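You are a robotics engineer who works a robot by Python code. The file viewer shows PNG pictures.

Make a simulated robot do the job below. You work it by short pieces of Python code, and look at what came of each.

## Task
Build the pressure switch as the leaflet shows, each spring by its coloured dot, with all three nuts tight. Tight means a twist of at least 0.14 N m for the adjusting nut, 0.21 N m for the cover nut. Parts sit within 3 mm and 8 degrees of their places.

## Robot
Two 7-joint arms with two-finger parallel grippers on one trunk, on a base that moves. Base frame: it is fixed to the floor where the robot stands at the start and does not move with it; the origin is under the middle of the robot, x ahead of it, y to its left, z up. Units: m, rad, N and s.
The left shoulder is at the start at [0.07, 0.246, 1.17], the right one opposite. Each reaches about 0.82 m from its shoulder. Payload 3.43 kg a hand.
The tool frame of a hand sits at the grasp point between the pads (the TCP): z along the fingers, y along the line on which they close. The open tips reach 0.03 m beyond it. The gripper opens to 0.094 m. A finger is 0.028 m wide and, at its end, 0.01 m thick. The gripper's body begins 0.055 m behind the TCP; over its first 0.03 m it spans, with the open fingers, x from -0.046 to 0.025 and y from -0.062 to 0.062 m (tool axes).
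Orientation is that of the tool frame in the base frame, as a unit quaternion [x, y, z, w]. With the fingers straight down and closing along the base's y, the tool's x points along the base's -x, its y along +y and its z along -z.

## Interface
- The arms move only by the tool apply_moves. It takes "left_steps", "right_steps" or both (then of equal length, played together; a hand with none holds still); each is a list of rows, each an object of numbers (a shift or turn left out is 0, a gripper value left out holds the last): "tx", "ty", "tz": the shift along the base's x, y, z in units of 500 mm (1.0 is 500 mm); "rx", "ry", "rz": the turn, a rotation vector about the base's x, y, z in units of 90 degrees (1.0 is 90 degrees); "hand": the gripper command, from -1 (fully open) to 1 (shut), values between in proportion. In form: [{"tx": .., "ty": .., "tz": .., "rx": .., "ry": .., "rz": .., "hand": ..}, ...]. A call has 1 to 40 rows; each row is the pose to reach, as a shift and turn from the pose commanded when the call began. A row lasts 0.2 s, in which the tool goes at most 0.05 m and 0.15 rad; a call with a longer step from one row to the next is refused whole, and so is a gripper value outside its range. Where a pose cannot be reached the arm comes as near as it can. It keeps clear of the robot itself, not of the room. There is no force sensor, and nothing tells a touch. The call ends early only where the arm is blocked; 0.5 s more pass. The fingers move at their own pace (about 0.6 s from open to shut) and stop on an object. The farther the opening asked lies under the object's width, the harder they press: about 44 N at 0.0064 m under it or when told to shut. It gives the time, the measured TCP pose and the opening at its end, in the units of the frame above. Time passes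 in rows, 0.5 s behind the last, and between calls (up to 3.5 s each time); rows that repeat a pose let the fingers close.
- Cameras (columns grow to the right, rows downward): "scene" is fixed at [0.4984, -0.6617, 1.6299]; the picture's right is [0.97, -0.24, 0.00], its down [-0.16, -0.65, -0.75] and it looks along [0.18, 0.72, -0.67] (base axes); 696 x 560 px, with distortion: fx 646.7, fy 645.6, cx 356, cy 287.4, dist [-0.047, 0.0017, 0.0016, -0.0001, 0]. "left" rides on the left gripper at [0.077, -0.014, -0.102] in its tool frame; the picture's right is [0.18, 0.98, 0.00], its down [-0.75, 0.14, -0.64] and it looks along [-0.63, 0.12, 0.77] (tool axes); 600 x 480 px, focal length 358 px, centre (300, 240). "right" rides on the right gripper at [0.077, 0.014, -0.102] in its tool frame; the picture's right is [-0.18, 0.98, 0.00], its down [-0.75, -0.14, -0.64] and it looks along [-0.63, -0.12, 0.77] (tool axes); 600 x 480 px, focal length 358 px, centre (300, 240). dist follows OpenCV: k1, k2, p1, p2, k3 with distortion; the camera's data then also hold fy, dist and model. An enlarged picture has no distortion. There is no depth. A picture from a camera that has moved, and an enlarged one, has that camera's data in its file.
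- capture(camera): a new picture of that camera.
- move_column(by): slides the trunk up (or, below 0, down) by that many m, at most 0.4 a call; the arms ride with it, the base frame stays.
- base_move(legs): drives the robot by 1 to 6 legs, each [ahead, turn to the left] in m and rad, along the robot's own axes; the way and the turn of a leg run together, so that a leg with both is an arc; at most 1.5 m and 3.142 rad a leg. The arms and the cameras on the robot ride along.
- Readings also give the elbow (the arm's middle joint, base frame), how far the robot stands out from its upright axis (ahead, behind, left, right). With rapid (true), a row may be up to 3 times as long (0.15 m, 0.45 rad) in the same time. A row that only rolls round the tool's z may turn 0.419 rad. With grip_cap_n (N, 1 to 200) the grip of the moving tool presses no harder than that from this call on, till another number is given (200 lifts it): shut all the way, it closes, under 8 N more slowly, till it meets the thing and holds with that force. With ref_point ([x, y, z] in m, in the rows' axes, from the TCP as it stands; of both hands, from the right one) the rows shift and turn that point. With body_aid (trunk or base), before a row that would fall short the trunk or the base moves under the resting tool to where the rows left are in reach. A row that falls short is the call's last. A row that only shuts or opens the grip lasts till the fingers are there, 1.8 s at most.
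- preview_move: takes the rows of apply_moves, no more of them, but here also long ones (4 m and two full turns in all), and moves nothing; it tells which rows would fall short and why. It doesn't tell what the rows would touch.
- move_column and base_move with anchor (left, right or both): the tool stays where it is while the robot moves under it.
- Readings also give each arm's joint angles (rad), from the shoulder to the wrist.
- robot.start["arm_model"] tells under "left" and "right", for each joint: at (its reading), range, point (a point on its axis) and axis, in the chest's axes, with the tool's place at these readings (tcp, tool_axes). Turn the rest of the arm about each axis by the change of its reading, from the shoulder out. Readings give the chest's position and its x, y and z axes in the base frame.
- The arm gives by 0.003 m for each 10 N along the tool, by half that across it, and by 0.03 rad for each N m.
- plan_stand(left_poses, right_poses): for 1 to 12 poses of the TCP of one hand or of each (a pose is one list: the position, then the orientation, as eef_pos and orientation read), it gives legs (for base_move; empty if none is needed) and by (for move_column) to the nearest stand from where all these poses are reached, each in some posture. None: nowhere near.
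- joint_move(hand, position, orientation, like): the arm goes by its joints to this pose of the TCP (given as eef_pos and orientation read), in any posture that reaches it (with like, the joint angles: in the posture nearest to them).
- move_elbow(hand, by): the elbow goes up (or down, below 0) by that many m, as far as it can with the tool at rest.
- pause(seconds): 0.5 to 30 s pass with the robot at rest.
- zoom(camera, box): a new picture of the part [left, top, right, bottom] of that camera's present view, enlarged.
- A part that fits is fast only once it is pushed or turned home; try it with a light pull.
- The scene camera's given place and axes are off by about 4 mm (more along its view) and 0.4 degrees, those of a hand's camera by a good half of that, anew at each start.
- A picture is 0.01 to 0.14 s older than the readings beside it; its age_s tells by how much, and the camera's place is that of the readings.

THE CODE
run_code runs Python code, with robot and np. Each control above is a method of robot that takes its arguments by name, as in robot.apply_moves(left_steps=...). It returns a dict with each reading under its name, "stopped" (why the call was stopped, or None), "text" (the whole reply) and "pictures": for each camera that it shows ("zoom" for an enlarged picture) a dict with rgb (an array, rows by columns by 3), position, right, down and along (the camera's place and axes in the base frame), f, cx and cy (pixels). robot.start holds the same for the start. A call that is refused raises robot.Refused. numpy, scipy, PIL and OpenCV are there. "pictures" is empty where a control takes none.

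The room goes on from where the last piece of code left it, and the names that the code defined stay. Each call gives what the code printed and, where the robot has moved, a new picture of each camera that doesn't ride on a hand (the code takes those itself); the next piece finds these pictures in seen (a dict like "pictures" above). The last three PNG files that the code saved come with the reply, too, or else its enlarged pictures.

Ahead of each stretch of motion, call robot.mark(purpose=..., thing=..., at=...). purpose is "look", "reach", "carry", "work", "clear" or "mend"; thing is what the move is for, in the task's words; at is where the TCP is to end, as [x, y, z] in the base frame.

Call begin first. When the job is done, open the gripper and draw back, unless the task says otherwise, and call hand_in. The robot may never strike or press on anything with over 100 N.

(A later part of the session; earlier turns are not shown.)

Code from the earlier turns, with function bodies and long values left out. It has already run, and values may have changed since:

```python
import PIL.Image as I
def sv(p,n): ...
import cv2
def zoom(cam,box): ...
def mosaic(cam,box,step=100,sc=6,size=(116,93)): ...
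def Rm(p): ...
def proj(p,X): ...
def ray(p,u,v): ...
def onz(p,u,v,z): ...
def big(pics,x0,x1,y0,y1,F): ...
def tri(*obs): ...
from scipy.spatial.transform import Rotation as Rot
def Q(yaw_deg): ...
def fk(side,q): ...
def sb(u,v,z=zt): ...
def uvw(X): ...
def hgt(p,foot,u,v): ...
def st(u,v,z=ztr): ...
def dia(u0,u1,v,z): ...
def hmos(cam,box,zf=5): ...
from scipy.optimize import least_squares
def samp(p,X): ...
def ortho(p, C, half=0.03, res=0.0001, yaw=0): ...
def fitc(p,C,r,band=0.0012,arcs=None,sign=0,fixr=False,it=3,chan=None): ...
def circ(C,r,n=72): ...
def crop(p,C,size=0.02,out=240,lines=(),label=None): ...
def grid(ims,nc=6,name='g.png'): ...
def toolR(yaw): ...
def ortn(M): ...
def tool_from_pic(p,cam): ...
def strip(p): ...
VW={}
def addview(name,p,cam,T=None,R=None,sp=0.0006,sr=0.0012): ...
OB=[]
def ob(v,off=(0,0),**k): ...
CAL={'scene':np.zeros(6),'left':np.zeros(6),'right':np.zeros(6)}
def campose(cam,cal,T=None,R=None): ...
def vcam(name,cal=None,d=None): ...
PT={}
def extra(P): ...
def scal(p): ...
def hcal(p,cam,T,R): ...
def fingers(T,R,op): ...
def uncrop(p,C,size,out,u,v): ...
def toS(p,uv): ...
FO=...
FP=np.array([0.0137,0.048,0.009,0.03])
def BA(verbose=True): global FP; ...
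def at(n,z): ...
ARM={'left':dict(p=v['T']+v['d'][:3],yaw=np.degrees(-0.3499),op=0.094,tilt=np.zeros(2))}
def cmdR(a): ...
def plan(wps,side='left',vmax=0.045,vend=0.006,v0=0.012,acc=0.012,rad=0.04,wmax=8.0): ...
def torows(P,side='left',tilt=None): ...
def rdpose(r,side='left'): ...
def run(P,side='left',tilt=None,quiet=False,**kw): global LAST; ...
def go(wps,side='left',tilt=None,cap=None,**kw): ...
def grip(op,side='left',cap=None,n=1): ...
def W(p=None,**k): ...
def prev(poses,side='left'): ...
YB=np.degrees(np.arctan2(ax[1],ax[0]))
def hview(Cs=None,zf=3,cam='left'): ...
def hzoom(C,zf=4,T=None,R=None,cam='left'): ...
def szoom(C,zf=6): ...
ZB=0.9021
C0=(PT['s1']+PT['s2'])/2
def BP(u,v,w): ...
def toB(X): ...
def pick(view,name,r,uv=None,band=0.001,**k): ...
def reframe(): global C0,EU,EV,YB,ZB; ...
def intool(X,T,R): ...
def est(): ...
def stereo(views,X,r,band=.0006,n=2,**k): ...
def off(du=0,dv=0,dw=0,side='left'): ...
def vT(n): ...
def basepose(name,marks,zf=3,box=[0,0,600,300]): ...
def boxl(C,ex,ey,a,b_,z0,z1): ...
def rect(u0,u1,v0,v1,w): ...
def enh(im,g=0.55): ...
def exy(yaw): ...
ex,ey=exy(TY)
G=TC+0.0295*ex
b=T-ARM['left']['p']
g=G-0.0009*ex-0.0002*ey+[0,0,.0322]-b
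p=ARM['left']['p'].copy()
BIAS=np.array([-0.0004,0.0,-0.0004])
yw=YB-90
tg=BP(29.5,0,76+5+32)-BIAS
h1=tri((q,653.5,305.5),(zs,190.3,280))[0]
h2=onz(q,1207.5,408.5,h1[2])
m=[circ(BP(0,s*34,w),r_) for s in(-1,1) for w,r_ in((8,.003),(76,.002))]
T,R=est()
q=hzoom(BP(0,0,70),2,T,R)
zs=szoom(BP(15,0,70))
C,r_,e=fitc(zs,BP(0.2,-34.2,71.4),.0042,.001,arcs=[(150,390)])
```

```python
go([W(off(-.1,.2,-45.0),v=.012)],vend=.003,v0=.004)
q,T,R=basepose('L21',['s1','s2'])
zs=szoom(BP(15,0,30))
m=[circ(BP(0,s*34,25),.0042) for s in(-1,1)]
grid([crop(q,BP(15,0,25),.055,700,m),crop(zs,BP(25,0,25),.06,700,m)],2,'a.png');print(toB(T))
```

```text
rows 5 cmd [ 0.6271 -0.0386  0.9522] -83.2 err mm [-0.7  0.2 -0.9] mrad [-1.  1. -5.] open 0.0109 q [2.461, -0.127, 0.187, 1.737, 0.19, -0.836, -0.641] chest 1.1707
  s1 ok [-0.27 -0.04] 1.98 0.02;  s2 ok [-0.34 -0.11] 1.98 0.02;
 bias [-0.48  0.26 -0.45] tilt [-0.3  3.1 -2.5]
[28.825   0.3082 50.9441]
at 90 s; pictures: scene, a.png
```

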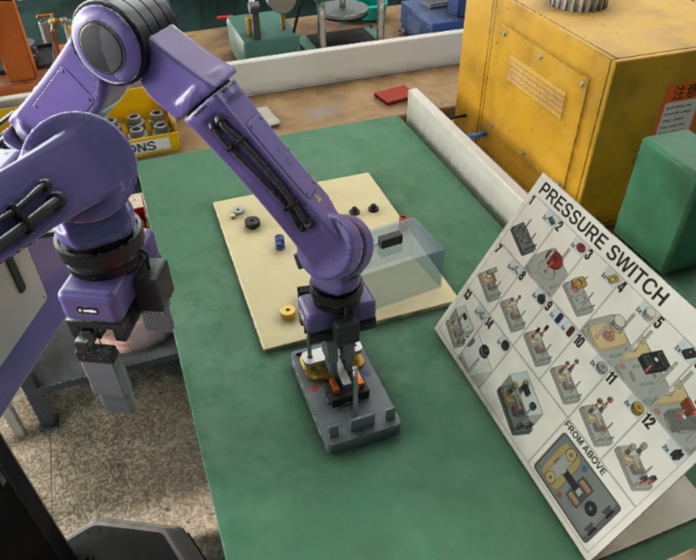

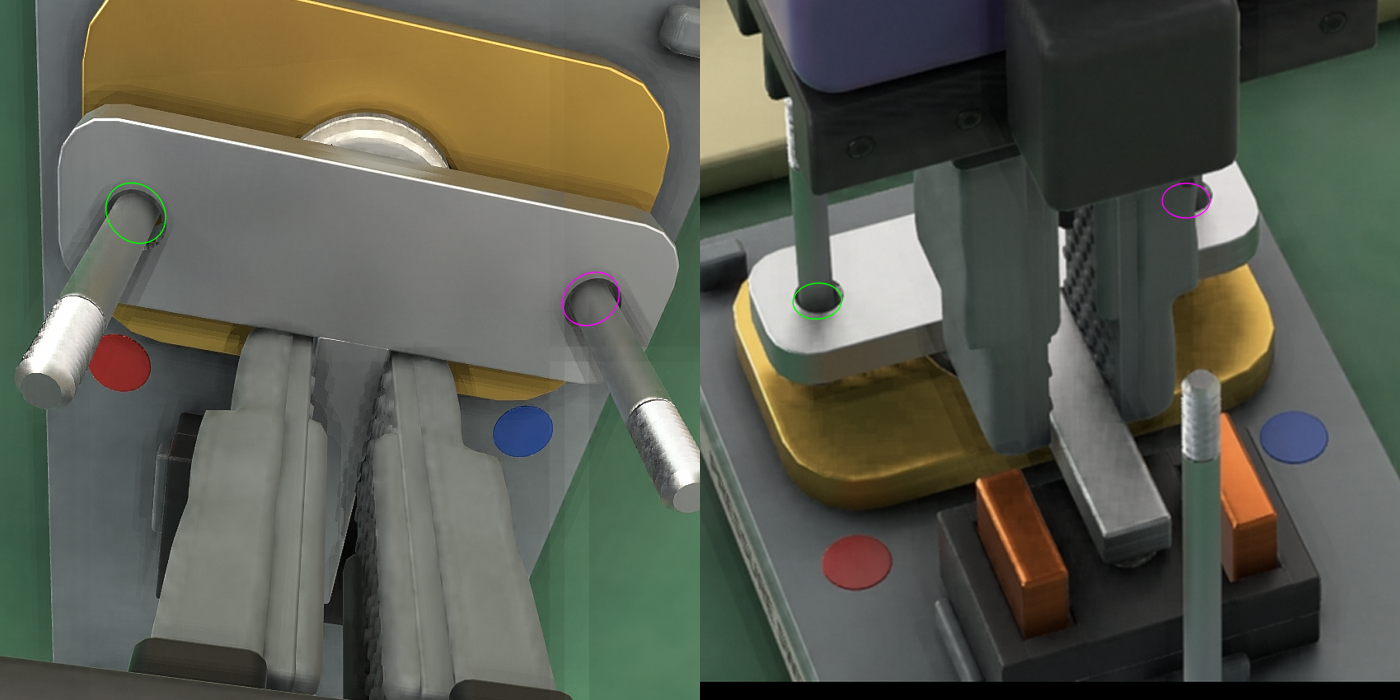

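```python
print(ZB,PT['washB'],PT['washA'],PT['seat1'],PT['s1'],CAL)
p=ARM['left']['p'].copy()
robot.mark(purpose='clear',thing='T lever',at=[p[0],p[1],1.035])
run([[*(p-[0,0,.0005]),ARM['left']['yaw'],0.0],[*(p-[0,0,.0005]),ARM['left']['yaw'],0.022],[*(p-[0,0,.0005]),ARM['left']['yaw'],0.022]])
ZT=(PT['washB'][2]+PT['washA'][2])/2-0.008
G=at('seat1',ZT);BIAS=np.array([-0.0004,0.0007,-0.0005])
robot.mark(purpose='reach',thing='first spring seat',at=(G+[0,0,.0355]).tolist())
go([W([p[0],p[1],1.045],r=0.02),W([G[0]-.015,G[1]-0.05,1.045],op=0.024,r=0.04),W(G+[0,0,.085]-BIAS,r=.012),W(G+[0,0,.054]-BIAS,v=.03)])
T,R=est();Hm=hmos('left',[0,0,600,300],3);addview('L22',Hm,'left',T,R,sp=.0004);VW['L22']['spx']=1.0
q=vcam('L22');im=Hm['rgb'].copy()
for n in ('seat1','seat2','washB','red_s'):
    u,v=proj(q,PT[n])[0];cv2.circle(im,(int(round(u)),int(round(v))),2,(0,255,0),-1)
I.fromarray(im).save('a.png');sv(szoom(BP(30,0,20)),'b.png')
```

```text
0.9008008417910124 [0.7623 0.2741 0.8981] [0.5278 0.4388 0.8981] [0.7523 0.3805 0.9032] [ 0.5892 -0.0136  0.9768] {'scene': array([ 0.0044,  0.0053, -0.0024,  0.0093,  0.0008, -0.0012]), 'left': array([-0.0004,  0.0008,  0.    ,  0.0016, -0.0017, -0.002 ]), 'right': array([-0.0044,  0.0004,  0.0022,  0.0013,  0.0019,  0.0018])}
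rows 3 cmd [ 0.6271 -0.0386  0.9517] -83.2 err mm [ 0.   1.7 -2. ] mrad [-1.  1. -5.] open 0.0219 q [2.459, -0.127, 0.187, 1.737, 0.188, -0.829, -0.642] chest 1.1707
rows 16 cmd [0.7527 0.3798 0.9446] -83.2 err mm [-0.7  1.5 -2.4] mrad [ 1.  1. -5.] open 0.023 q [2.414, 0.709, -0.276, 1.307, -0.077, -1.089, -1.286] chest 1.1706
at 95 s; pictures: scene, a.png, b.png
```

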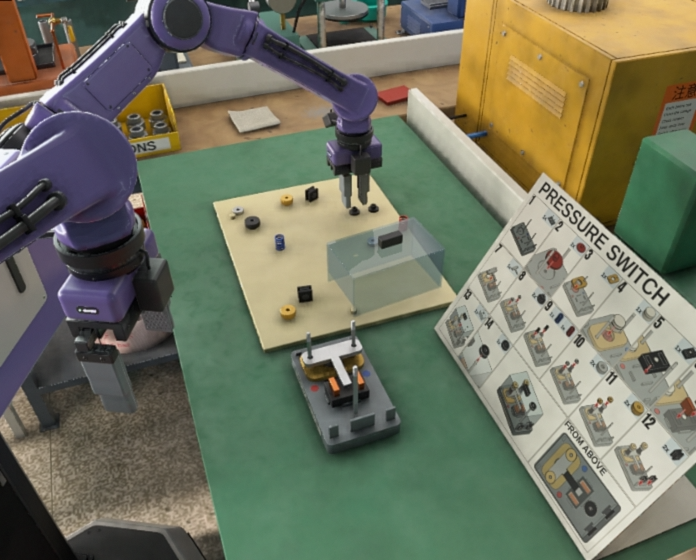

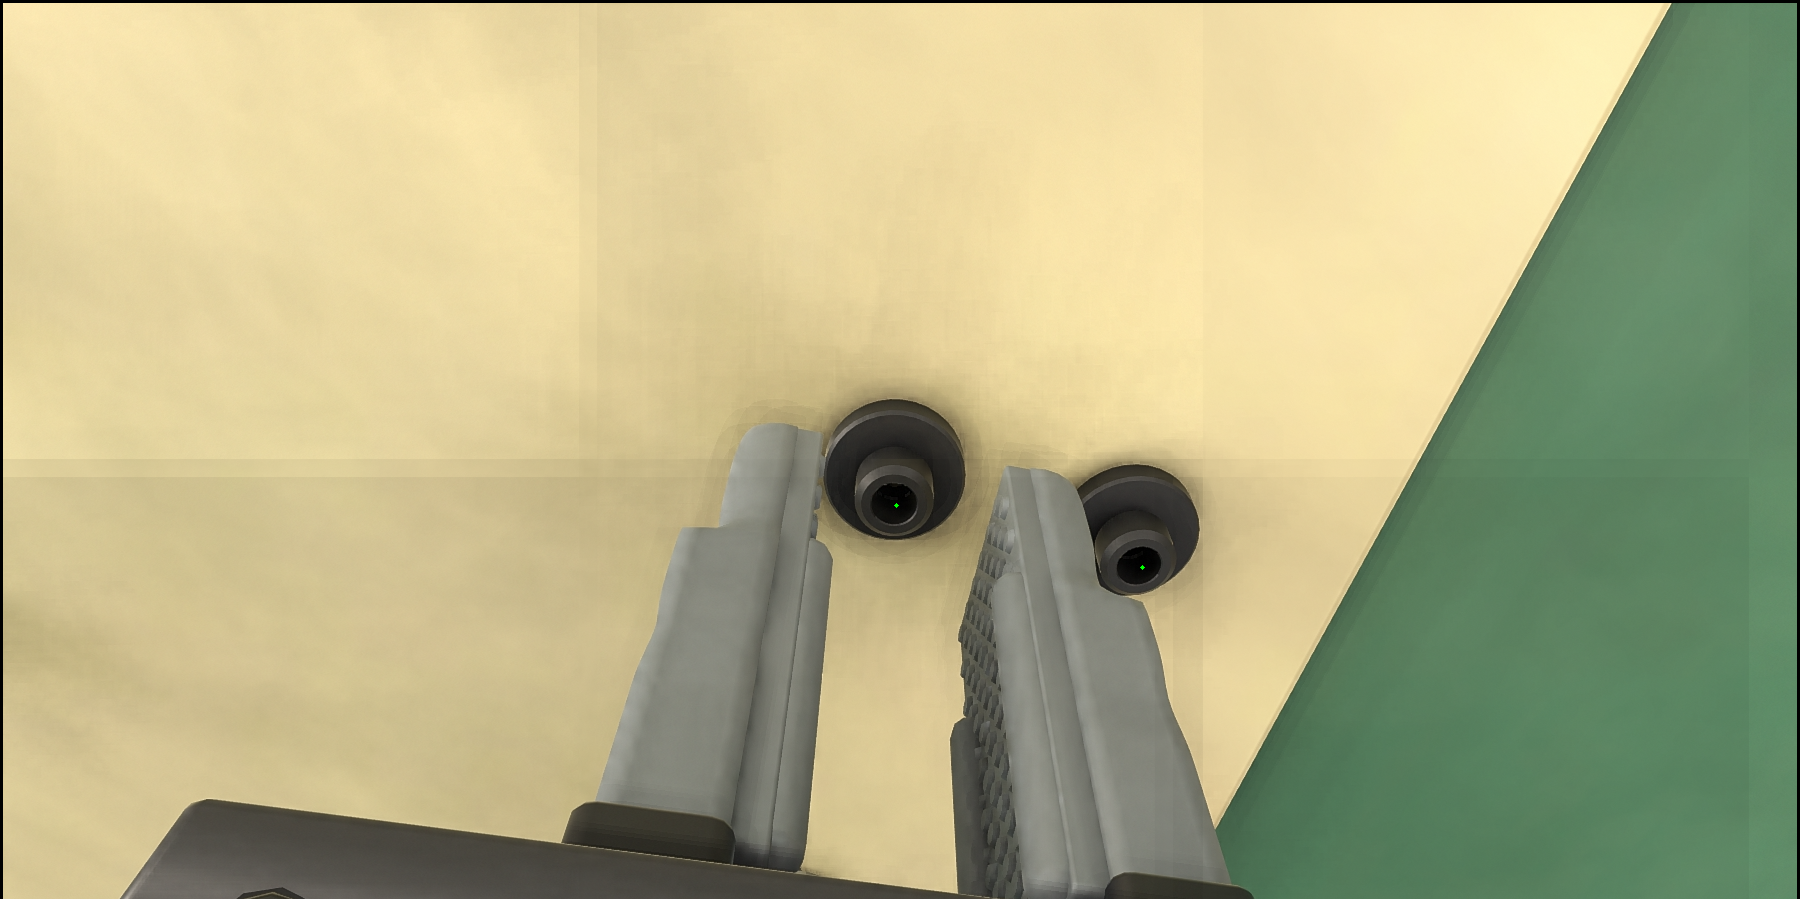

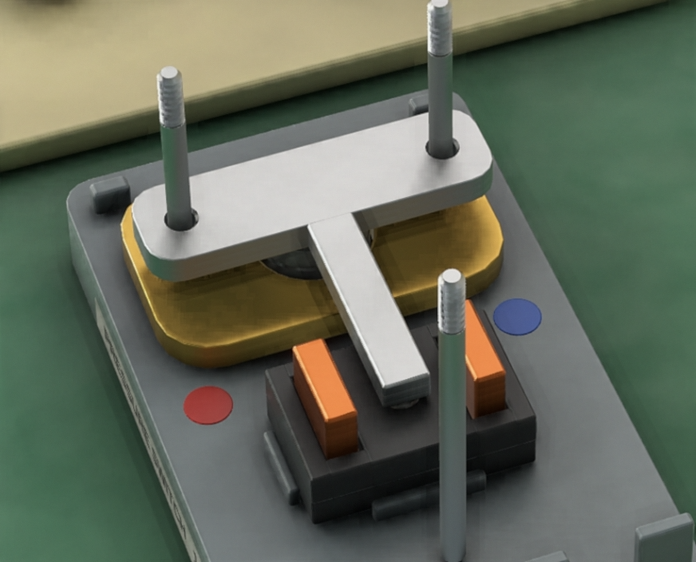

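```python
pick('L22','seat1',.0034,(893.5,503),.0005);pick('L22','seat2',.0034,(1138,565.5),.0005)
FO=FO+FO[:4]*6
BA(False);reframe();ZT=(PT['washB'][2]+PT['washA'][2])/2-0.008;print(ZB,ZT,C0,YB,CAL['left']*1000,FP)
for k in ('s1','s2','s3','red','blue'):print(k,toB(PT[k]))
for k in VW:
    if k[0]=='L' and 'd' in VW[k]: print(k,(VW[k]['d'][:3]*1000).round(1),end='; ')
T,R=vT('L22');b=T-ARM['left']['p'];print(b)
def refpose(pic,T,R,obs,sp=.0004):
    def f(d):
        q=hcal(pic,'left',T+d[:3],Rot.from_rotvec(d[3:]).as_matrix()@R)
        return np.r_[d[:3]/sp,d[3:]/.0012,np.concatenate([(proj(q,X)[0]-uv)/(pic['f']/1074.) for X,uv in obs])]
    d=least_squares(f,np.zeros(6),x_scale=.001).x
    return T+d[:3],Rot.from_rotvec(d[3:]).as_matrix()@R
RAD={'red':.006,'blue':.006,'s1':.002,'s2':.002,'s3':.002,'nutB':.0034,'nutA':.0034,'blk':.0034,'seat1':.0034,'seat2':.0034}
def look(marks=(),zf=3,box=[0,0,600,300]):
    T,R=est();Hm=hmos('left',box,zf);q=hcal(Hm,'left',T,R);obs=[]
    for n in marks:
        r_=RAD[n];u,v=proj(q,PT[n])[0]
        if not(15<u<Hm['rgb'].shape[1]-15 and 15<v<Hm['rgb'].shape[0]-15): print(' ',n,'out',end=';');continue
        C,r2,e=fitc(q,PT[n],r_,0.0012 if r_>.005 else .0008)
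        ok=abs(r2-r_)<.0002 and 0<e<0.05
        if ok: obs.append((PT[n],proj(q,C)[0]))
        print(' ',n,'ok' if ok else 'BAD',((C-PT[n])[:2]*1000).round(2),round(r2*1000,2),round(e,3),end=';')
    if obs: T,R=refpose(Hm,T,R,obs)
    print('\n bias',((T-ARM['left']['p'])*1000).round(2),'tilt',(Rot.from_matrix(R@toolR(ARM['left']['yaw']).T).as_rotvec()*1000).round(1),'tcp',toB(T).round(2))
    return hcal(Hm,'left',T,R),T,R
G=at('seat1',ZT)
go([W(G+[0,0,.0358]-b,v=.01)],vend=.004)
q,T,R=look(['seat1'],4,[240,110,360,220]);print('seat in tool',intool(PT['seat1'],T,R))
grip(0,cap=20)
q2=hzoom(G+[0,0,.008],5,T,R);X=T+R@np.array([intool(PT['seat1'],T,R)[0],0,intool(PT['seat1'],T,R)[2]])/1000
m=[circ(X,.0034),circ(X-[0,0,.013],.011),circ(X-[0,0,.009],.011)]
grid([crop(p_,G+[0,0,.008],.016,500,m) for p_ in (q,q2,szoom(G))],3,'a.png')
```

```text
L22 seat1 [893.6 503.4] 3.37 0.022
L22 seat2 [1138.5  565.3] 3.37 0.02
0.9009820531501023 0.8901280310555062 [ 0.623  -0.0097  0.901 ] 6.642113727557516 [-0.3837  0.8573 -0.1457  2.6536 -1.1477 -2.8542] [0.0138 0.0478 0.0088 0.03  ]
s1 [ -0.0164 -34.0033  75.9833]
s2 [ 0.0164 34.0033 75.9447]
s3 [100.166    0.0484  95.984 ]
red [ 38.0843 -39.9886   0.2   ]
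blue [38.0478 39.9105  0.1762]
L0 [-0.1 -0.1  0.4]; L1 [-0.5 -0.  -0.5]; L2 [ 0.2  0.1 -0.3]; L3 [ 0.5 -0.5 -0.1]; L4 [-0.4 -0.   0. ]; L5 [0.1 0.1 0.1]; L6 [-0.2  1.2  0.1]; L7 [ 0.3  0.  -0.2]; L8 [-0.2 -0.7 -0.2]; L9 [ 0.5 -0.3 -0.3]; L10 [-0.2 -0.1 -0. ]; L11 [-0.1  0.4  0.3]; L12 [0. 0. 0.]; L13 [0. 0. 0.]; L14 [ 0.2 -0.4 -0.2]; L15 [-0.2  0.6  0.4]; L16 [-0.2  0.2 -0.2]; L17 [-0.2 -0.4  0.1]; L18 [-0.2 -0.2  0.3]; L20 [0. 0. 0.]; L21 [0.2 0.1 0.1]; L22 [ 0.1 -0.   0.2]; [-0.0003  0.001  -0.0007]
rows 2 cmd [0.7524 0.3796 0.9266] -83.2 err mm [-0.4  0.9 -0.8] mrad [ 1.  1. -5.] open 0.023 q [2.37, 0.721, -0.258, 1.302, -0.087, -1.049, -1.299] chest 1.1706
  seat1 ok [0.19 0.22] 3.39 0.022;
 bias [-0.45  0.53 -0.56] tilt [ 2.4 -0.4 -2. ] tcp [-372.34  173.2    25.05]
seat in tool [ 0.371   0.1334 22.9092]
rows 1 cmd [0.7524 0.3796 0.9266] -83.2 err mm [-0.4  1.1 -1.2] mrad [ 1.  1. -5.] open 0.0103 q [2.368, 0.721, -0.258, 1.3, -0.087, -1.049, -1.3] chest 1.1706
at 97 s; pictures: scene, a.png
```

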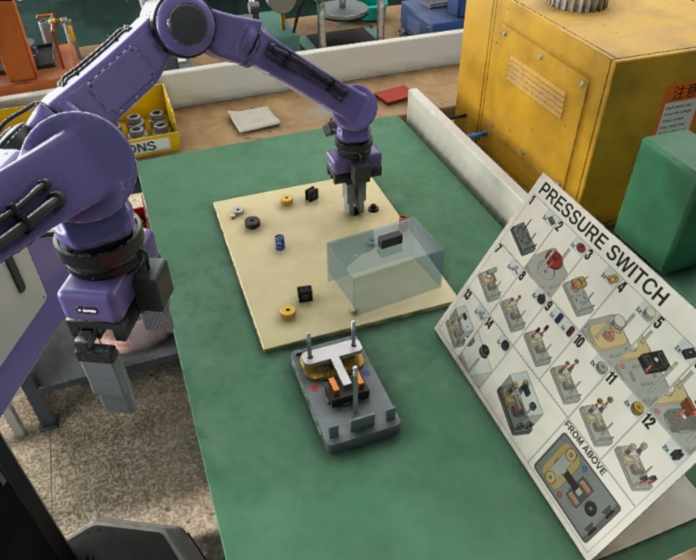

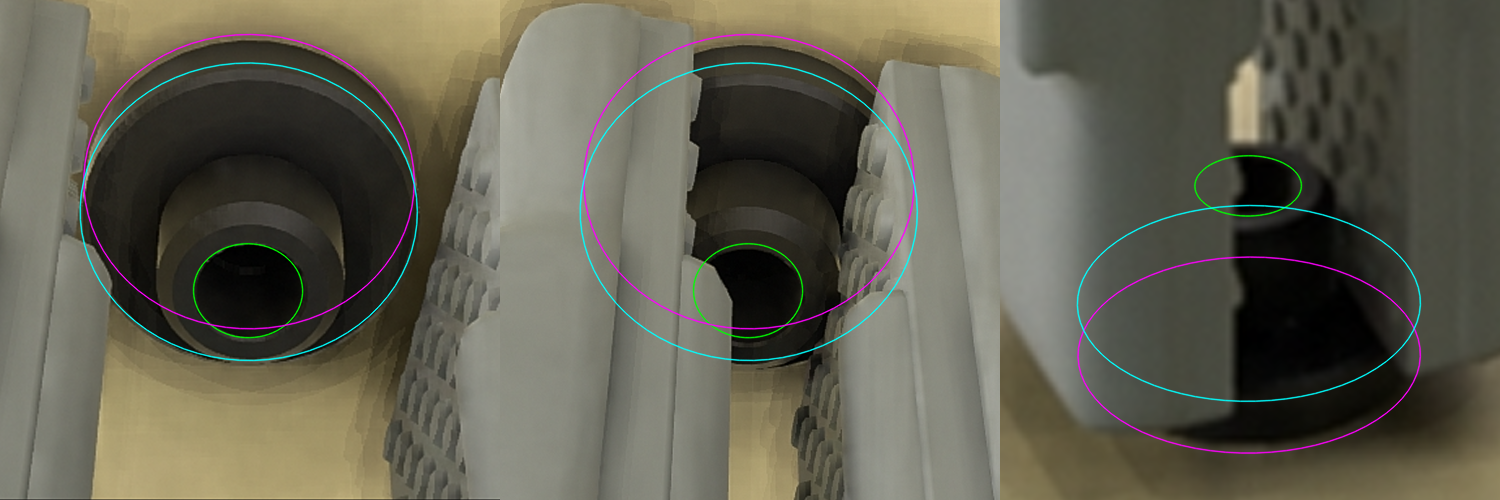

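```python
BBASE=np.array([-0.0003,0.0003,-0.0004]);YP=YB-90+.15
def carry(stud,ox,zb,thing,wfinal,zc=1.06,gap=4,yaw=None,first=0.045):
    global BIAS
    p=ARM['left']['p'].copy();BIAS=BBASE.copy();yw=YP if yaw is None else yaw
    tg=PT[stud]+[0,0,(gap+zb)/1000]-toolR(yw)@[ox/1000,0,0]-BIAS
    robot.mark(purpose='carry',thing=thing,at=[tg[0],tg[1],ZB+(wfinal+zb)/1000])
    zc=max(zc,tg[2]+0.025)
    go([W([p[0],p[1],zc],r=first),W([tg[0],tg[1],zc],yaw=yw,r=0.02),W(tg,v=0.015)],vend=.004)
def check(stud,ox,zb,model,marks=('s1','s2','s3','red','blue'),size=.022):
    q,T,R=look(marks);X=T+R@np.array([ox,0,zb])/1000;print('bottom centre',toB(X).round(2),'off',(toB(X)-toB(PT[stud])).round(2))
    zs=szoom(X);m=[circ(X-R[:,2]*h/1000,r/1000) for r,h in model]+[circ(PT[stud]-[0,0,.016],.003)]
    grid([crop(p_,X,size,700,m) for p_ in (q,zs)],2,'a.png');return q,zs,X
SEAT=[(11,0),(11,5),(3.4,13)]
carry('s1',0.0,35.9,'first spring seat onto the stud by the red dot',25)
q,zs,X=check('s1',0,35.9,SEAT)
```

```text
rows 17 cmd [ 0.5895 -0.014   1.0173] -83.2 err mm [ 0.2  1.4 -0.8] mrad [ 1. -1. -1.] open 0.0103 q [2.728, -0.082, 0.213, 1.932, 0.225, -0.918, -0.621] chest 1.1703
  s1 BAD [0.5  0.38] 1.7 0.186;  s2 ok [0.38 0.16] 1.98 0.019;  s3 out;  red BAD [0.82 0.8 ] 6.13 0.228;  blue ok [0.17 0.31] 6.0 0.038;
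 bias [-0.49  0.27 -0.32] tilt [ 0.4 -0.4 -0.9] tcp [ -0.01 -34.19 115.96]
bottom centre [ -0.02 -34.18  80.06] off [-0.   -0.17  4.08]
at 101 s; pictures: scene, a.png
```

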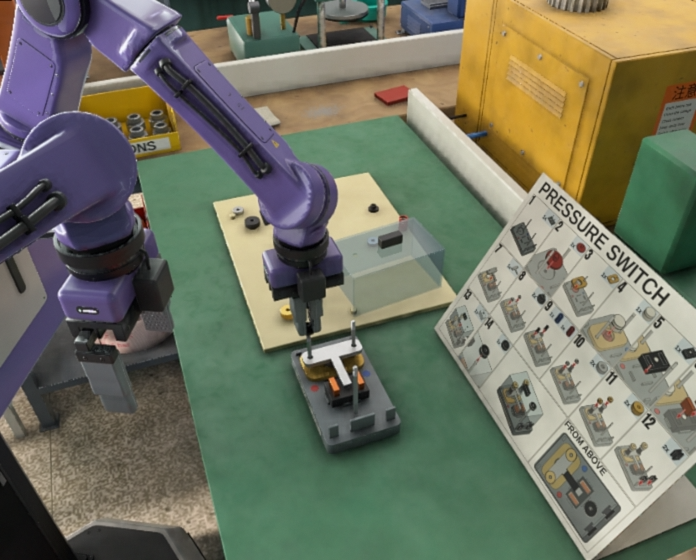

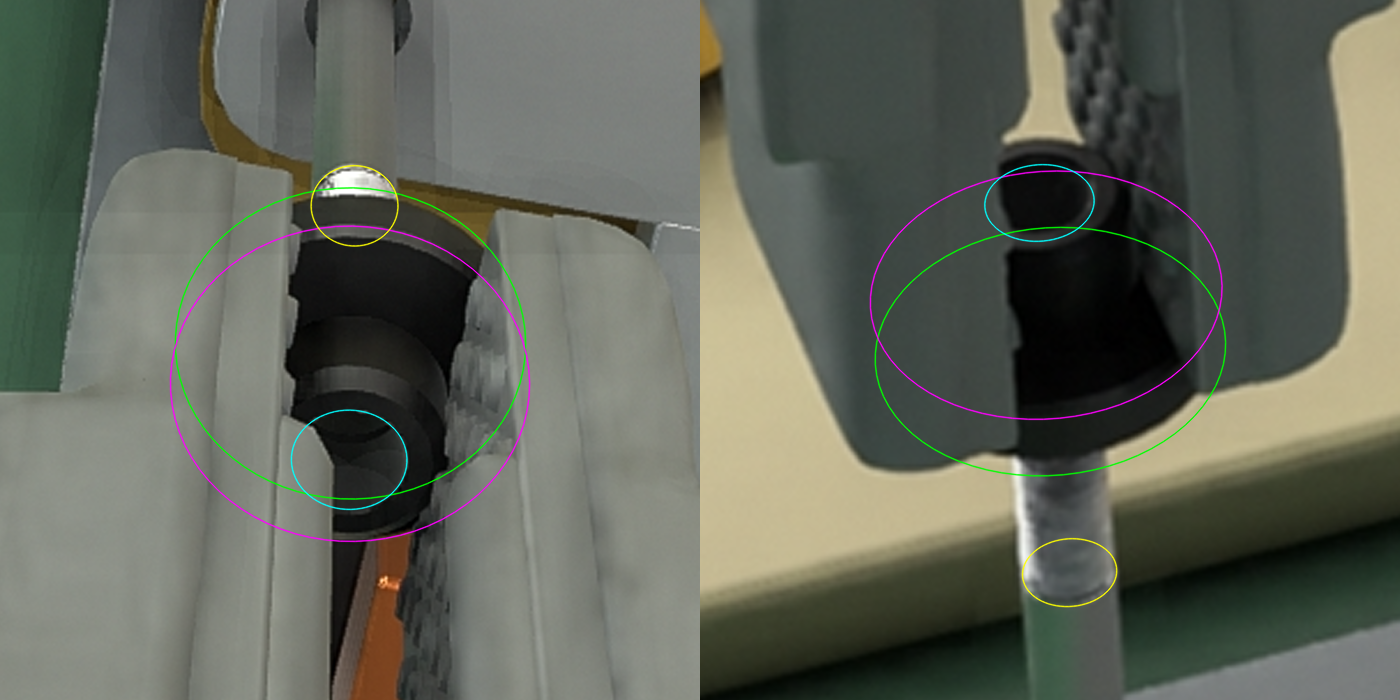

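```python
def slide(du,dv,dw):
    go([W(off(du,dv,-2),v=.003,r=.001),W(off(du,dv,-11),v=.0045,r=0),W(off(du,dv,dw),v=.014)] if dw<-14 else [W(off(du,dv,-2),v=.003,r=.001),W(off(du,dv,dw),v=.004)],vend=.003,v0=.003)
slide(0.1,0.15,-55.2)
q,zs,X=check('s1',0,35.9,SEAT,('s2','blue','s1'))
```

```text
rows 7 cmd [ 0.5897 -0.014   0.9621] -83.2 err mm [-0.6  1.1 -0.4] mrad [ 1. -1. -1.] open 0.0103 q [2.594, -0.108, 0.199, 1.936, 0.173, -0.756, -0.663] chest 1.1703
  s2 ok [0.08 0.45] 1.98 0.02;  blue ok [-0.08  0.66] 5.99 0.04;  s1 BAD [0.75 0.59] 1.86 0.126;
 bias [-0.43 -0.04 -0.36] tilt [ 0.9 -1.1 -1. ] tcp [  0.41 -34.02  60.72]
bottom centre [  0.38 -33.98  24.82] off [  0.4    0.02 -51.16]
at 102 s; pictures: scene, a.png
```

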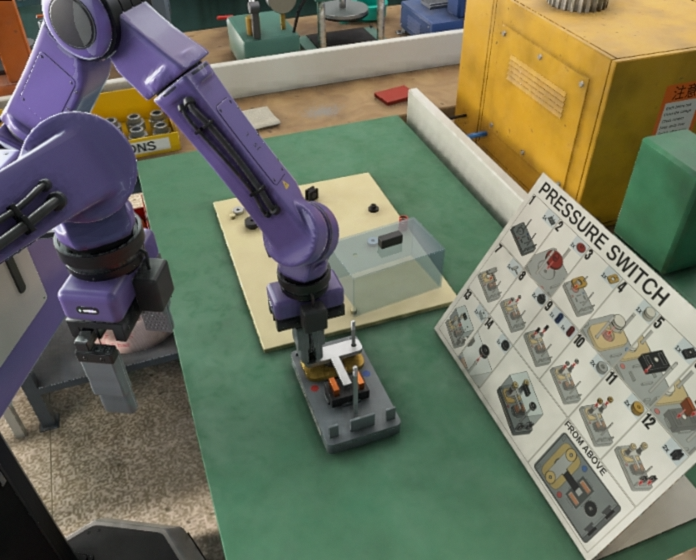

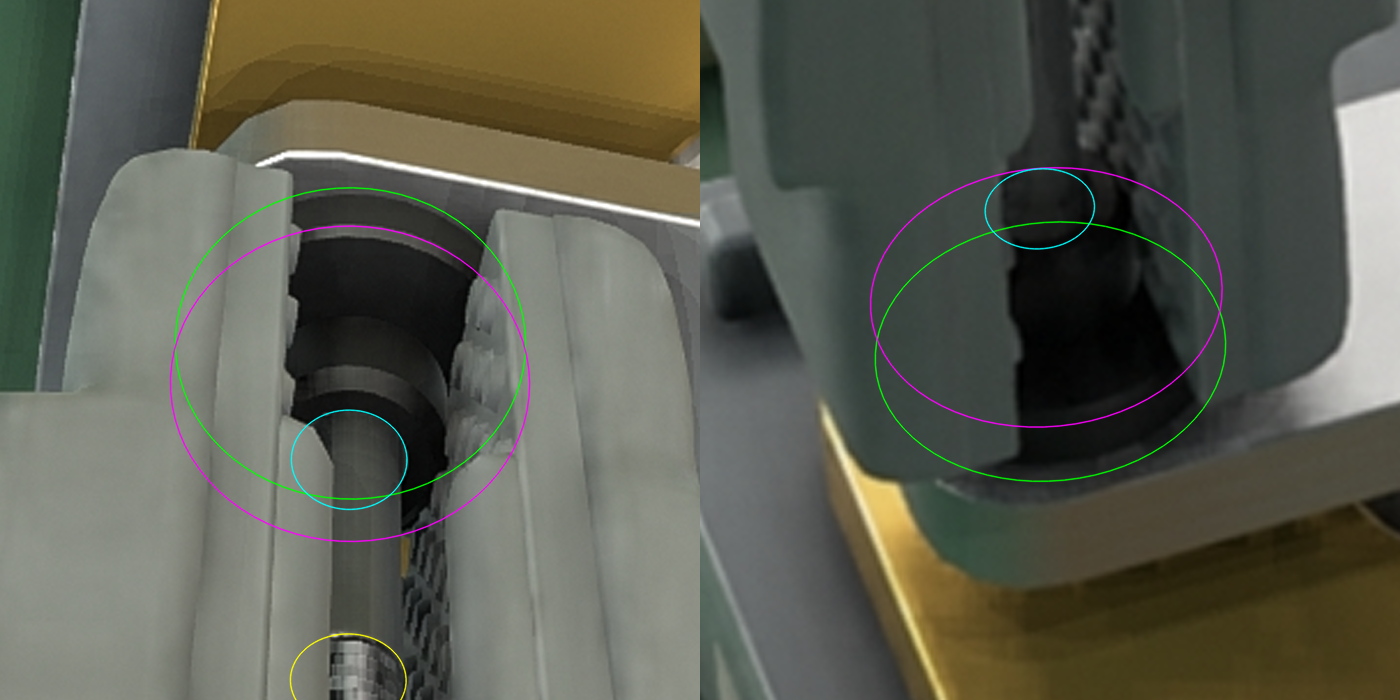

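```python
BTRAY=np.array([-0.0004,0.0007,-0.0005])
def fetch(last,relop,G,yaw,op,hz,gz,thing,zc=1.045,via=0.05):
    global BIAS
    a=ARM['left'];p=a['p'].copy()
    robot.mark(purpose='clear',thing=last,at=[p[0],p[1],zc])
    run([[*p,a['yaw'],relop]])
    BIAS=BTRAY.copy()
    robot.mark(purpose='reach',thing=thing,at=(G+[0,0,gz]).tolist())
    d=(G-p)[:2];d/=np.linalg.norm(d)
    go([W([p[0],p[1],zc],r=0.02),W([G[0]-d[0]*via,G[1]-d[1]*via,zc],op=op,yaw=yaw,r=0.04),W(G+[0,0,hz+.025]-BIAS,r=.012),W(G+[0,0,hz]-BIAS,v=.03)])
G=at('seat2',ZT)
fetch('first spring seat',0.024,G,YP,0.024,0.054,0.0358,'second spring seat')
q,T,R=look(['seat2'],4,[200,90,400,240]);b=T-ARM['left']['p']
sv(q,'b.png');sv(szoom(BP(30,0,30)),'c.png')
```

```text
rows 1 cmd [ 0.5897 -0.014   0.9621] -83.2 err mm [-1.4  0.9 -1.5] mrad [-1. -4. -1.] open 0.0242 q [2.595, -0.108, 0.201, 1.939, 0.173, -0.75, -0.663] chest 1.1703
rows 16 cmd [0.7919 0.381  0.9446] -83.2 err mm [-0.4  2.3 -1.9] mrad [ 1. -1. -1.] open 0.0242 q [2.225, 0.702, -0.176, 1.054, 0.044, -1.218, -1.297] chest 1.1693
  seat2 ok [ 0.24 -0.75] 3.4 0.019;
 bias [-0.65  1.71 -1.08] tilt [-0.4 -0.  -1.5] tcp [-370.34  212.51   42.56]
at 107 s; pictures: scene, b.png, c.png
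```

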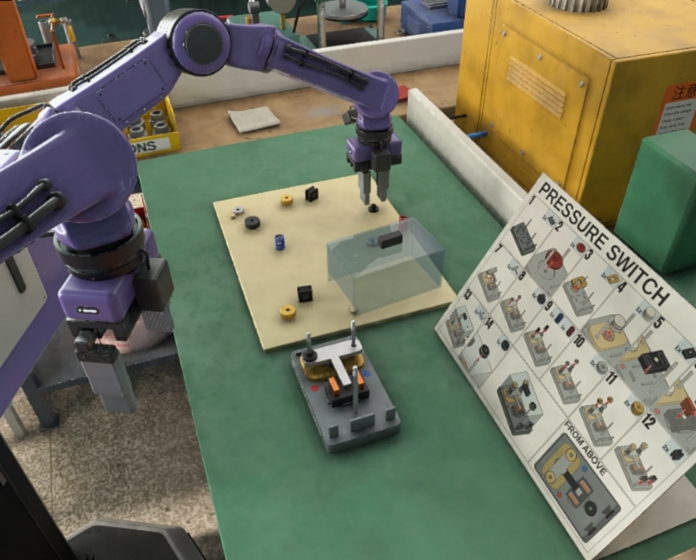

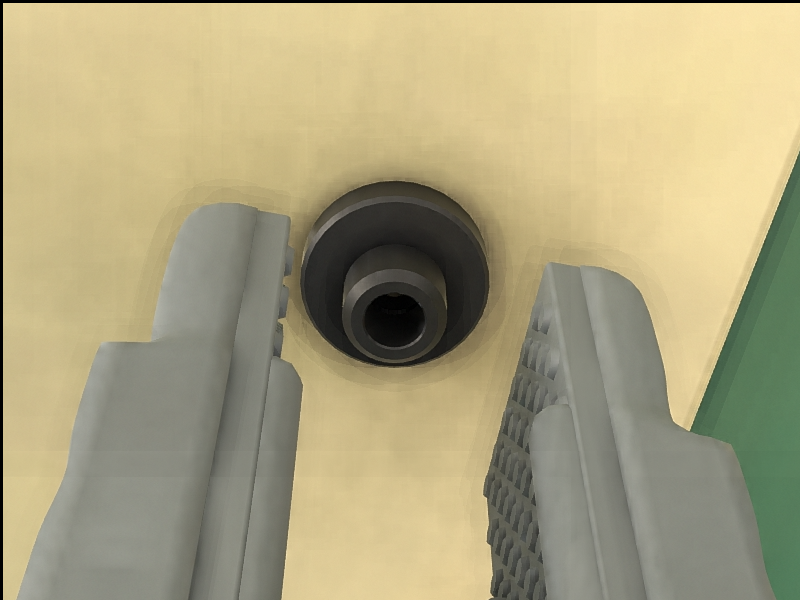

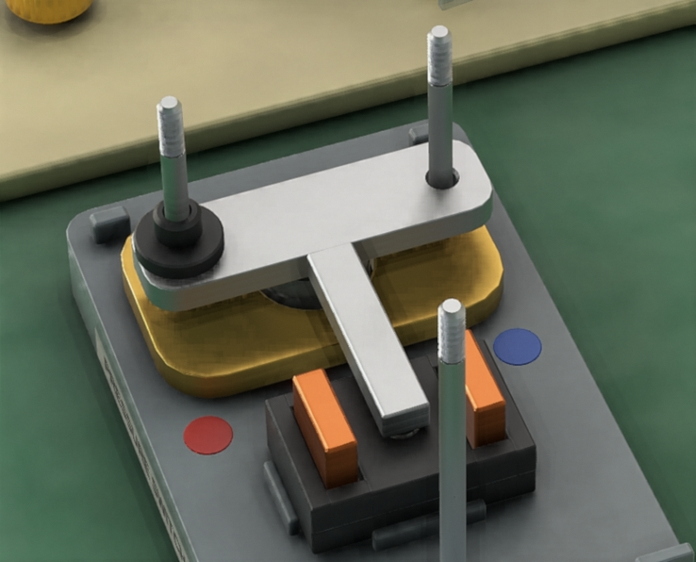

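```python
def descend_grip(name,G,gz,b,rtop,htop,cap=20,arcs=None):
    b=b.copy();b[:2]=0.6*b[:2]+0.4*BTRAY[:2];b[2]=0.5*(b[2]+BTRAY[2])
    go([W(G+[0,0,gz]-b,v=.01)],vend=.004)
    q,T,R=look([name] if name in RAD else [],4,[220,100,380,230])
    C,r_,e=fitc(q,G+[0,0,htop],rtop,.0009);t0=intool(C,T,R);print('before',t0,r_,e)
    grip(0,cap=cap)
    q2=hzoom(G+[0,0,.008],4,T,R);X=T+R@np.array([t0[0],0,t0[2]])/1000
    C2,r_,e=fitc(q2,X,rtop,.0006,arcs=arcs,fixr=True);t1=intool(C2,T,R);print('after',t1,e)
    grid([crop(p_,G+[0,0,htop*.7],.018,500,[circ(c_,rtop)]) for p_,c_ in ((q,C),(q2,C2),(szoom(G),C2))],3,'b.png')
    return t0,t1
t0,t1=descend_grip('seat2',G,.0358,b,.0034,.013,arcs=[(-110,110)])
ox=t1[0];zb=t1[2]+13
carry('s2',ox,zb,'second spring seat onto the stud by the blue dot',25)
q,zs,X=check('s2',ox,zb,SEAT,('s1','red','s3'))
```

```text
rows 2 cmd [0.792  0.3804 0.9267] -83.2 err mm [-1.3  1.4 -1.1] mrad [-1. -4. -1.] open 0.0242 q [2.182, 0.707, -0.161, 1.047, 0.038, -1.182, -1.312] chest 1.1693
  seat2 ok [0.37 0.12] 3.41 0.022;
 bias [-0.92  1.13 -0.55] tilt [ 0.6 -2.7 -0.2] tcp [-369.18  212.26   25.18]
before [ 0.1383  0.364  23.0396] 0.0034024894258897096 0.020972097330334942
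rows 1 cmd [0.792  0.3804 0.9267] -83.2 err mm [ 0.3  1.9 -1.4] mrad [-1. -4. -1.] open 0.0106 q [2.176, 0.707, -0.157, 1.042, 0.04, -1.183, -1.312] chest 1.1693
after [-0.2186  0.1333 23.0398] 0.02039965485951204
rows 17 cmd [ 0.657  -0.0059  1.0174] -83.2 err mm [-0.6 -0.3 -1.9] mrad [-1. -1. -1.] open 0.0106 q [2.569, -0.037, 0.138, 1.691, 0.215, -1.026, -0.654] chest 1.1695
  s1 ok [-0.15  0.18] 1.99 0.02;  red ok [-0.13  0.35] 5.99 0.037;  s3 out;
 bias [-0.2   0.05 -0.64] tilt [-0.2 -2.1 -0.7] tcp [  0.06  34.08 115.74]
bottom centre [ 0.29 34.15 79.71] off [0.28 0.15 3.76]
at 113 s; pictures: scene, b.png, a.png
```

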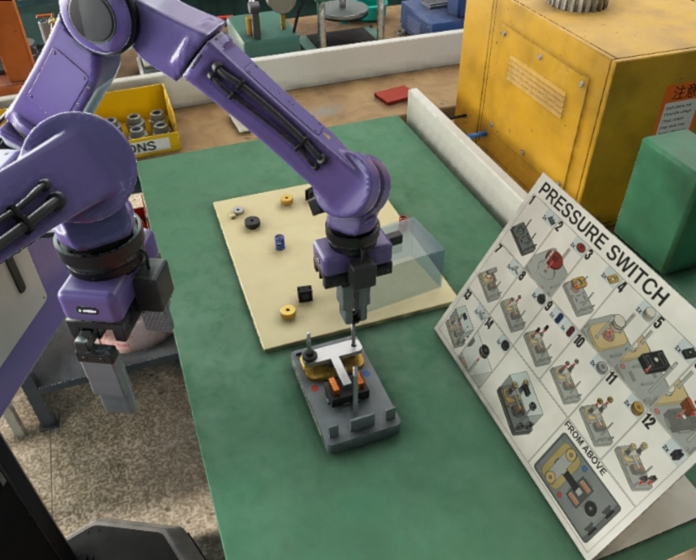

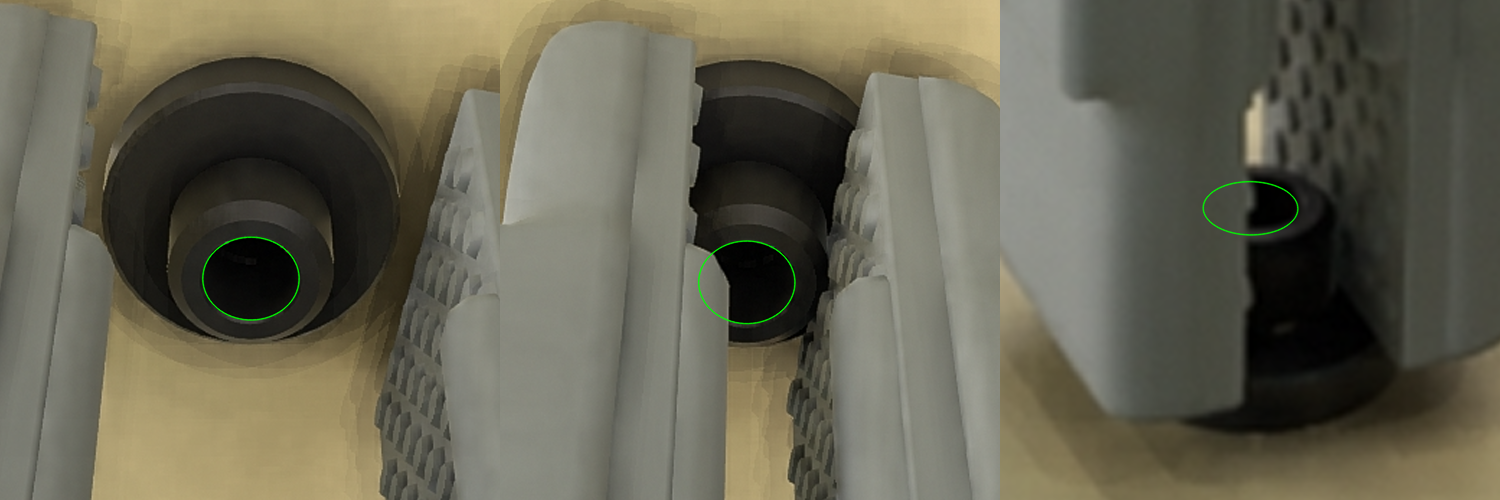

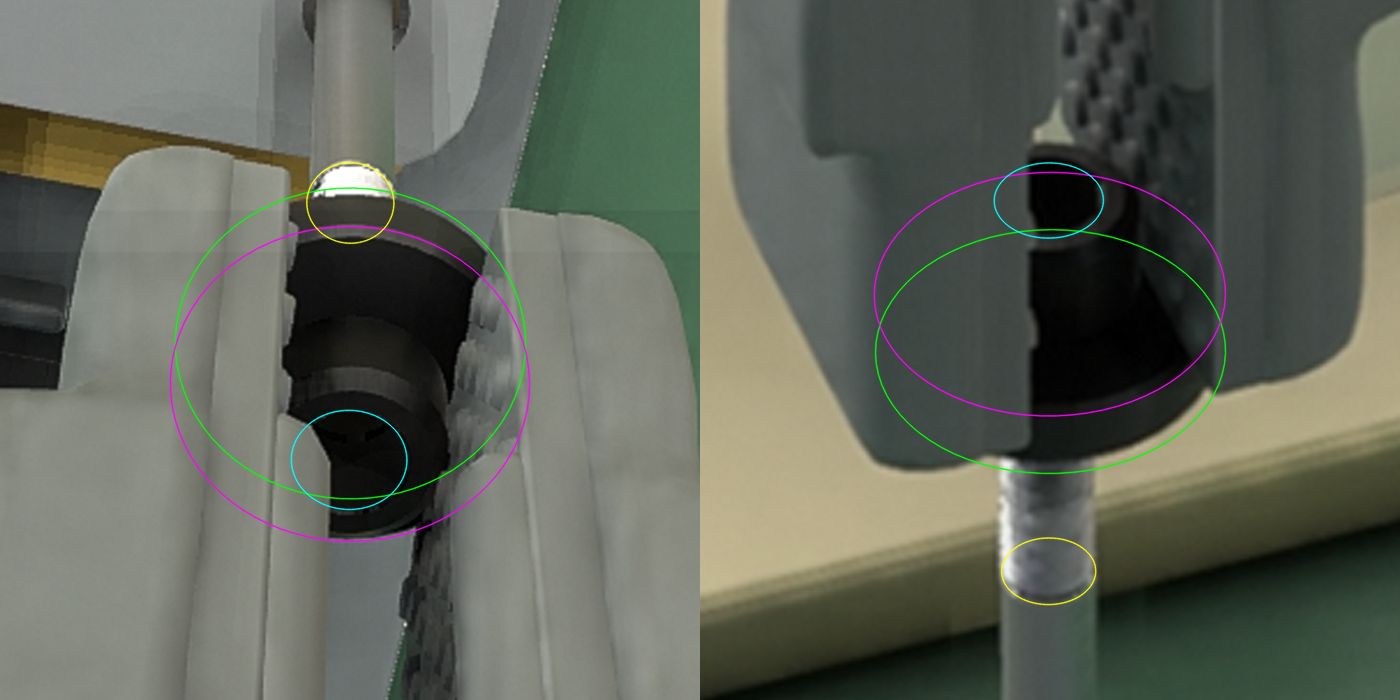

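```python
slide(-0.2,-0.1,-54.8)
q,zs,X=check('s2',ox,zb,SEAT,('s1','red'))
assert abs(toB(X)[2]-25)<1.2
G=at('blue_s',ZT)
fetch('second spring seat',0.024,G,YP,0.032,0.068,0.042,'blue spring',zc=1.03)
q,T,R=look([],4,[200,90,400,240]);b=T-ARM['left']['p']
C,r_,e=fitc(q,G+[0,0,.026],.0063,.001);print(C-G,r_,e)
grid([crop(q,C,.02,600,[circ(C,r_),circ(C,.009),circ(C-[0,0,.026],.009)]),crop(szoom(BP(30,0,30)),BP(0,0,35),.06,600)],2,'b.png')
```

```text
rows 7 cmd [ 0.6569 -0.0057  0.9626] -83.2 err mm [-0.2  1.7 -1.7] mrad [ 1. -1. -5.] open 0.0106 q [2.454, -0.049, 0.127, 1.698, 0.166, -0.881, -0.695] chest 1.1695
  s1 ok [0.06 0.26] 1.98 0.021;  red ok [0.02 0.49] 5.98 0.036;
 bias [-0.26  0.3  -0.45] tilt [ 0.2 -1.9 -2.2] tcp [-0.4  33.95 61.14]
bottom centre [-0.18 34.02 25.1 ] off [ -0.2    0.01 -50.85]
rows 1 cmd [ 0.6569 -0.0057  0.9626] -83.2 err mm [-0.2  1.6 -1.8] mrad [ 1. -1. -5.] open 0.0237 q [2.454, -0.049, 0.127, 1.698, 0.166, -0.881, -0.695] chest 1.1695
rows 12 cmd [0.5916 0.3033 0.9586] -83.2 err mm [-1.1  0.6 -1.9] mrad [-2.  4.  0.] open 0.0317 q [2.831, 0.361, -0.55, 2.136, -0.072, -0.658, -1.365] chest 1.1695

 bias [-0.64  0.65 -0.71] tilt [0.1 3.7 0.1] tcp [-315.3     4.43   56.94]
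[0.0003 0.0003 0.026 ] 0.006375456494239067 0.025903517887160568
at 118 s; pictures: scene, a.png, b.png
```

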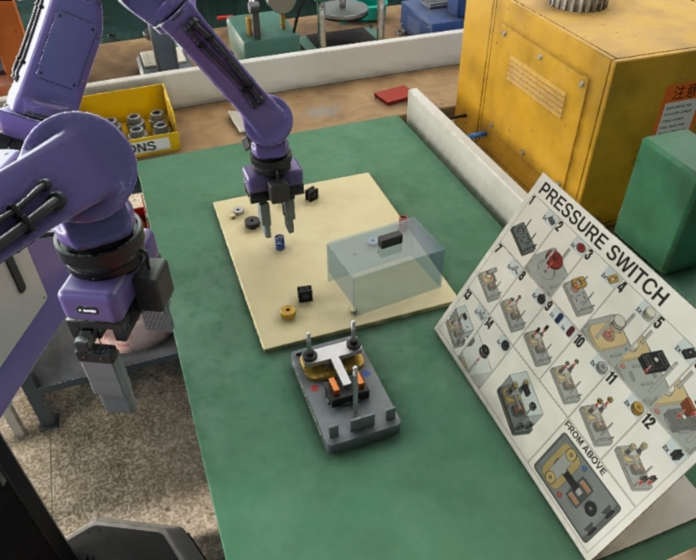

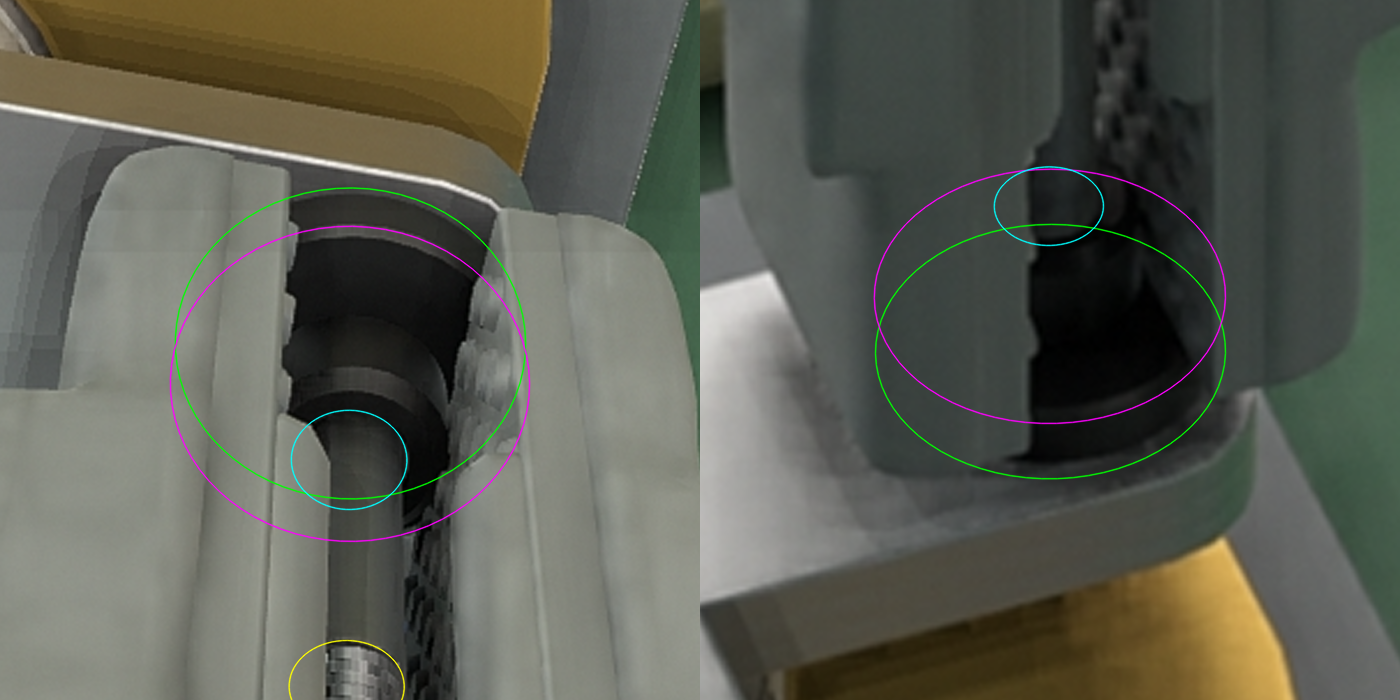

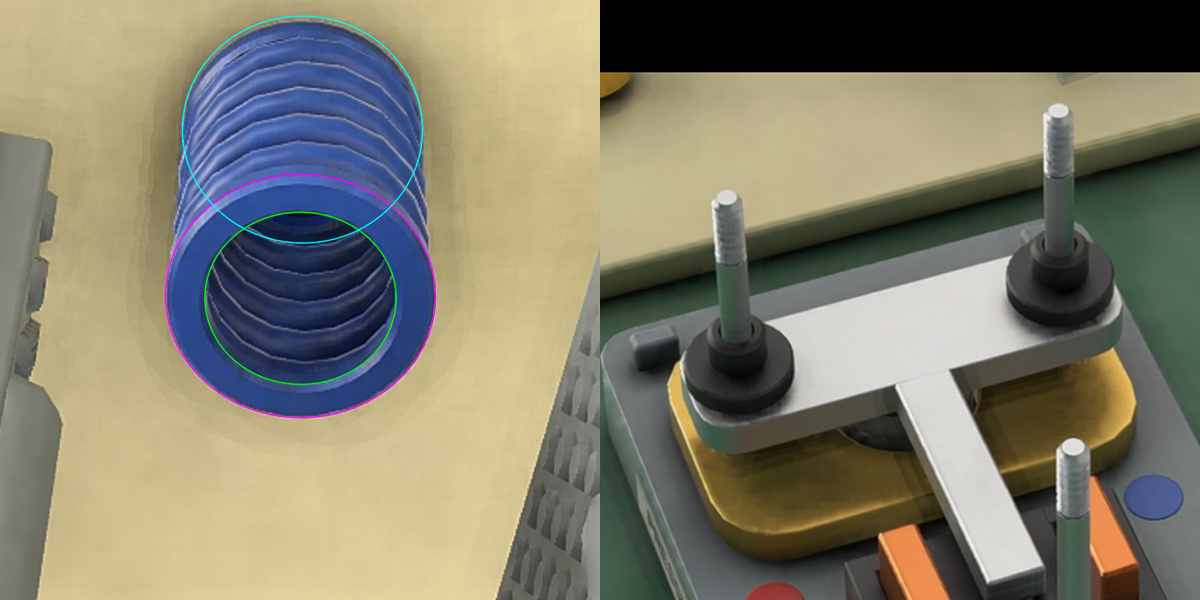

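```python
G=np.r_[C[:2],ZT]
t0,t1=descend_grip('blue_s',G,.042,b,.00637,.026,cap=15,arcs=[(-130,130)])
ox=t1[0];zb=t1[2]+26
SPR=[(9,0),(9,26),(6.37,26)]
carry('s2',ox,zb,'blue spring onto the stud by the blue dot',30,zc=1.05)
q,zs,X=check('s2',ox,zb,SPR,('s1','red','s3'),.026)
```

```text
rows 3 cmd [0.592  0.3036 0.9327] -83.2 err mm [ 0.2  1.3 -1.1] mrad [-0.  3.  0.] open 0.0317 q [2.756, 0.396, -0.534, 2.126, -0.103, -0.576, -1.379] chest 1.1695

 bias [-0.57  0.62 -0.67] tilt [-0.2  3.5 -0.7] tcp [-315.51    4.97   31.08]
before [ 0.1498  0.5606 15.9302] 0.006372066095575474 0.02666272275700448
rows 1 cmd [0.592  0.3036 0.9327] -83.2 err mm [ 0.4  1.4 -0.6] mrad [-0.  3.  0.] open 0.0173 q [2.756, 0.396, -0.534, 2.124, -0.101, -0.579, -1.379] chest 1.1695
after [ 0.0515 -0.1365 15.9307] 0.12897243875073047
rows 13 cmd [ 0.6571 -0.0062  1.0233] -83.2 err mm [-0.2  1.7 -2. ] mrad [-0.  3.  0.] open 0.0173 q [2.59, -0.197, 0.012, 1.684, 0.492, -1.063, -0.829] chest 1.1695
  s1 ok [-0.31  0.07] 1.99 0.019;  red ok [-0.34  0.2 ] 5.99 0.038;  s3 out;
 bias [ 0.1   0.5  -0.57] tilt [0.  3.9 0. ] tcp [ -0.08  34.43 121.71]
bottom centre [-0.15 34.27 79.77] off [-0.17  0.26  3.83]
at 124 s; pictures: scene, b.png, a.png
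```

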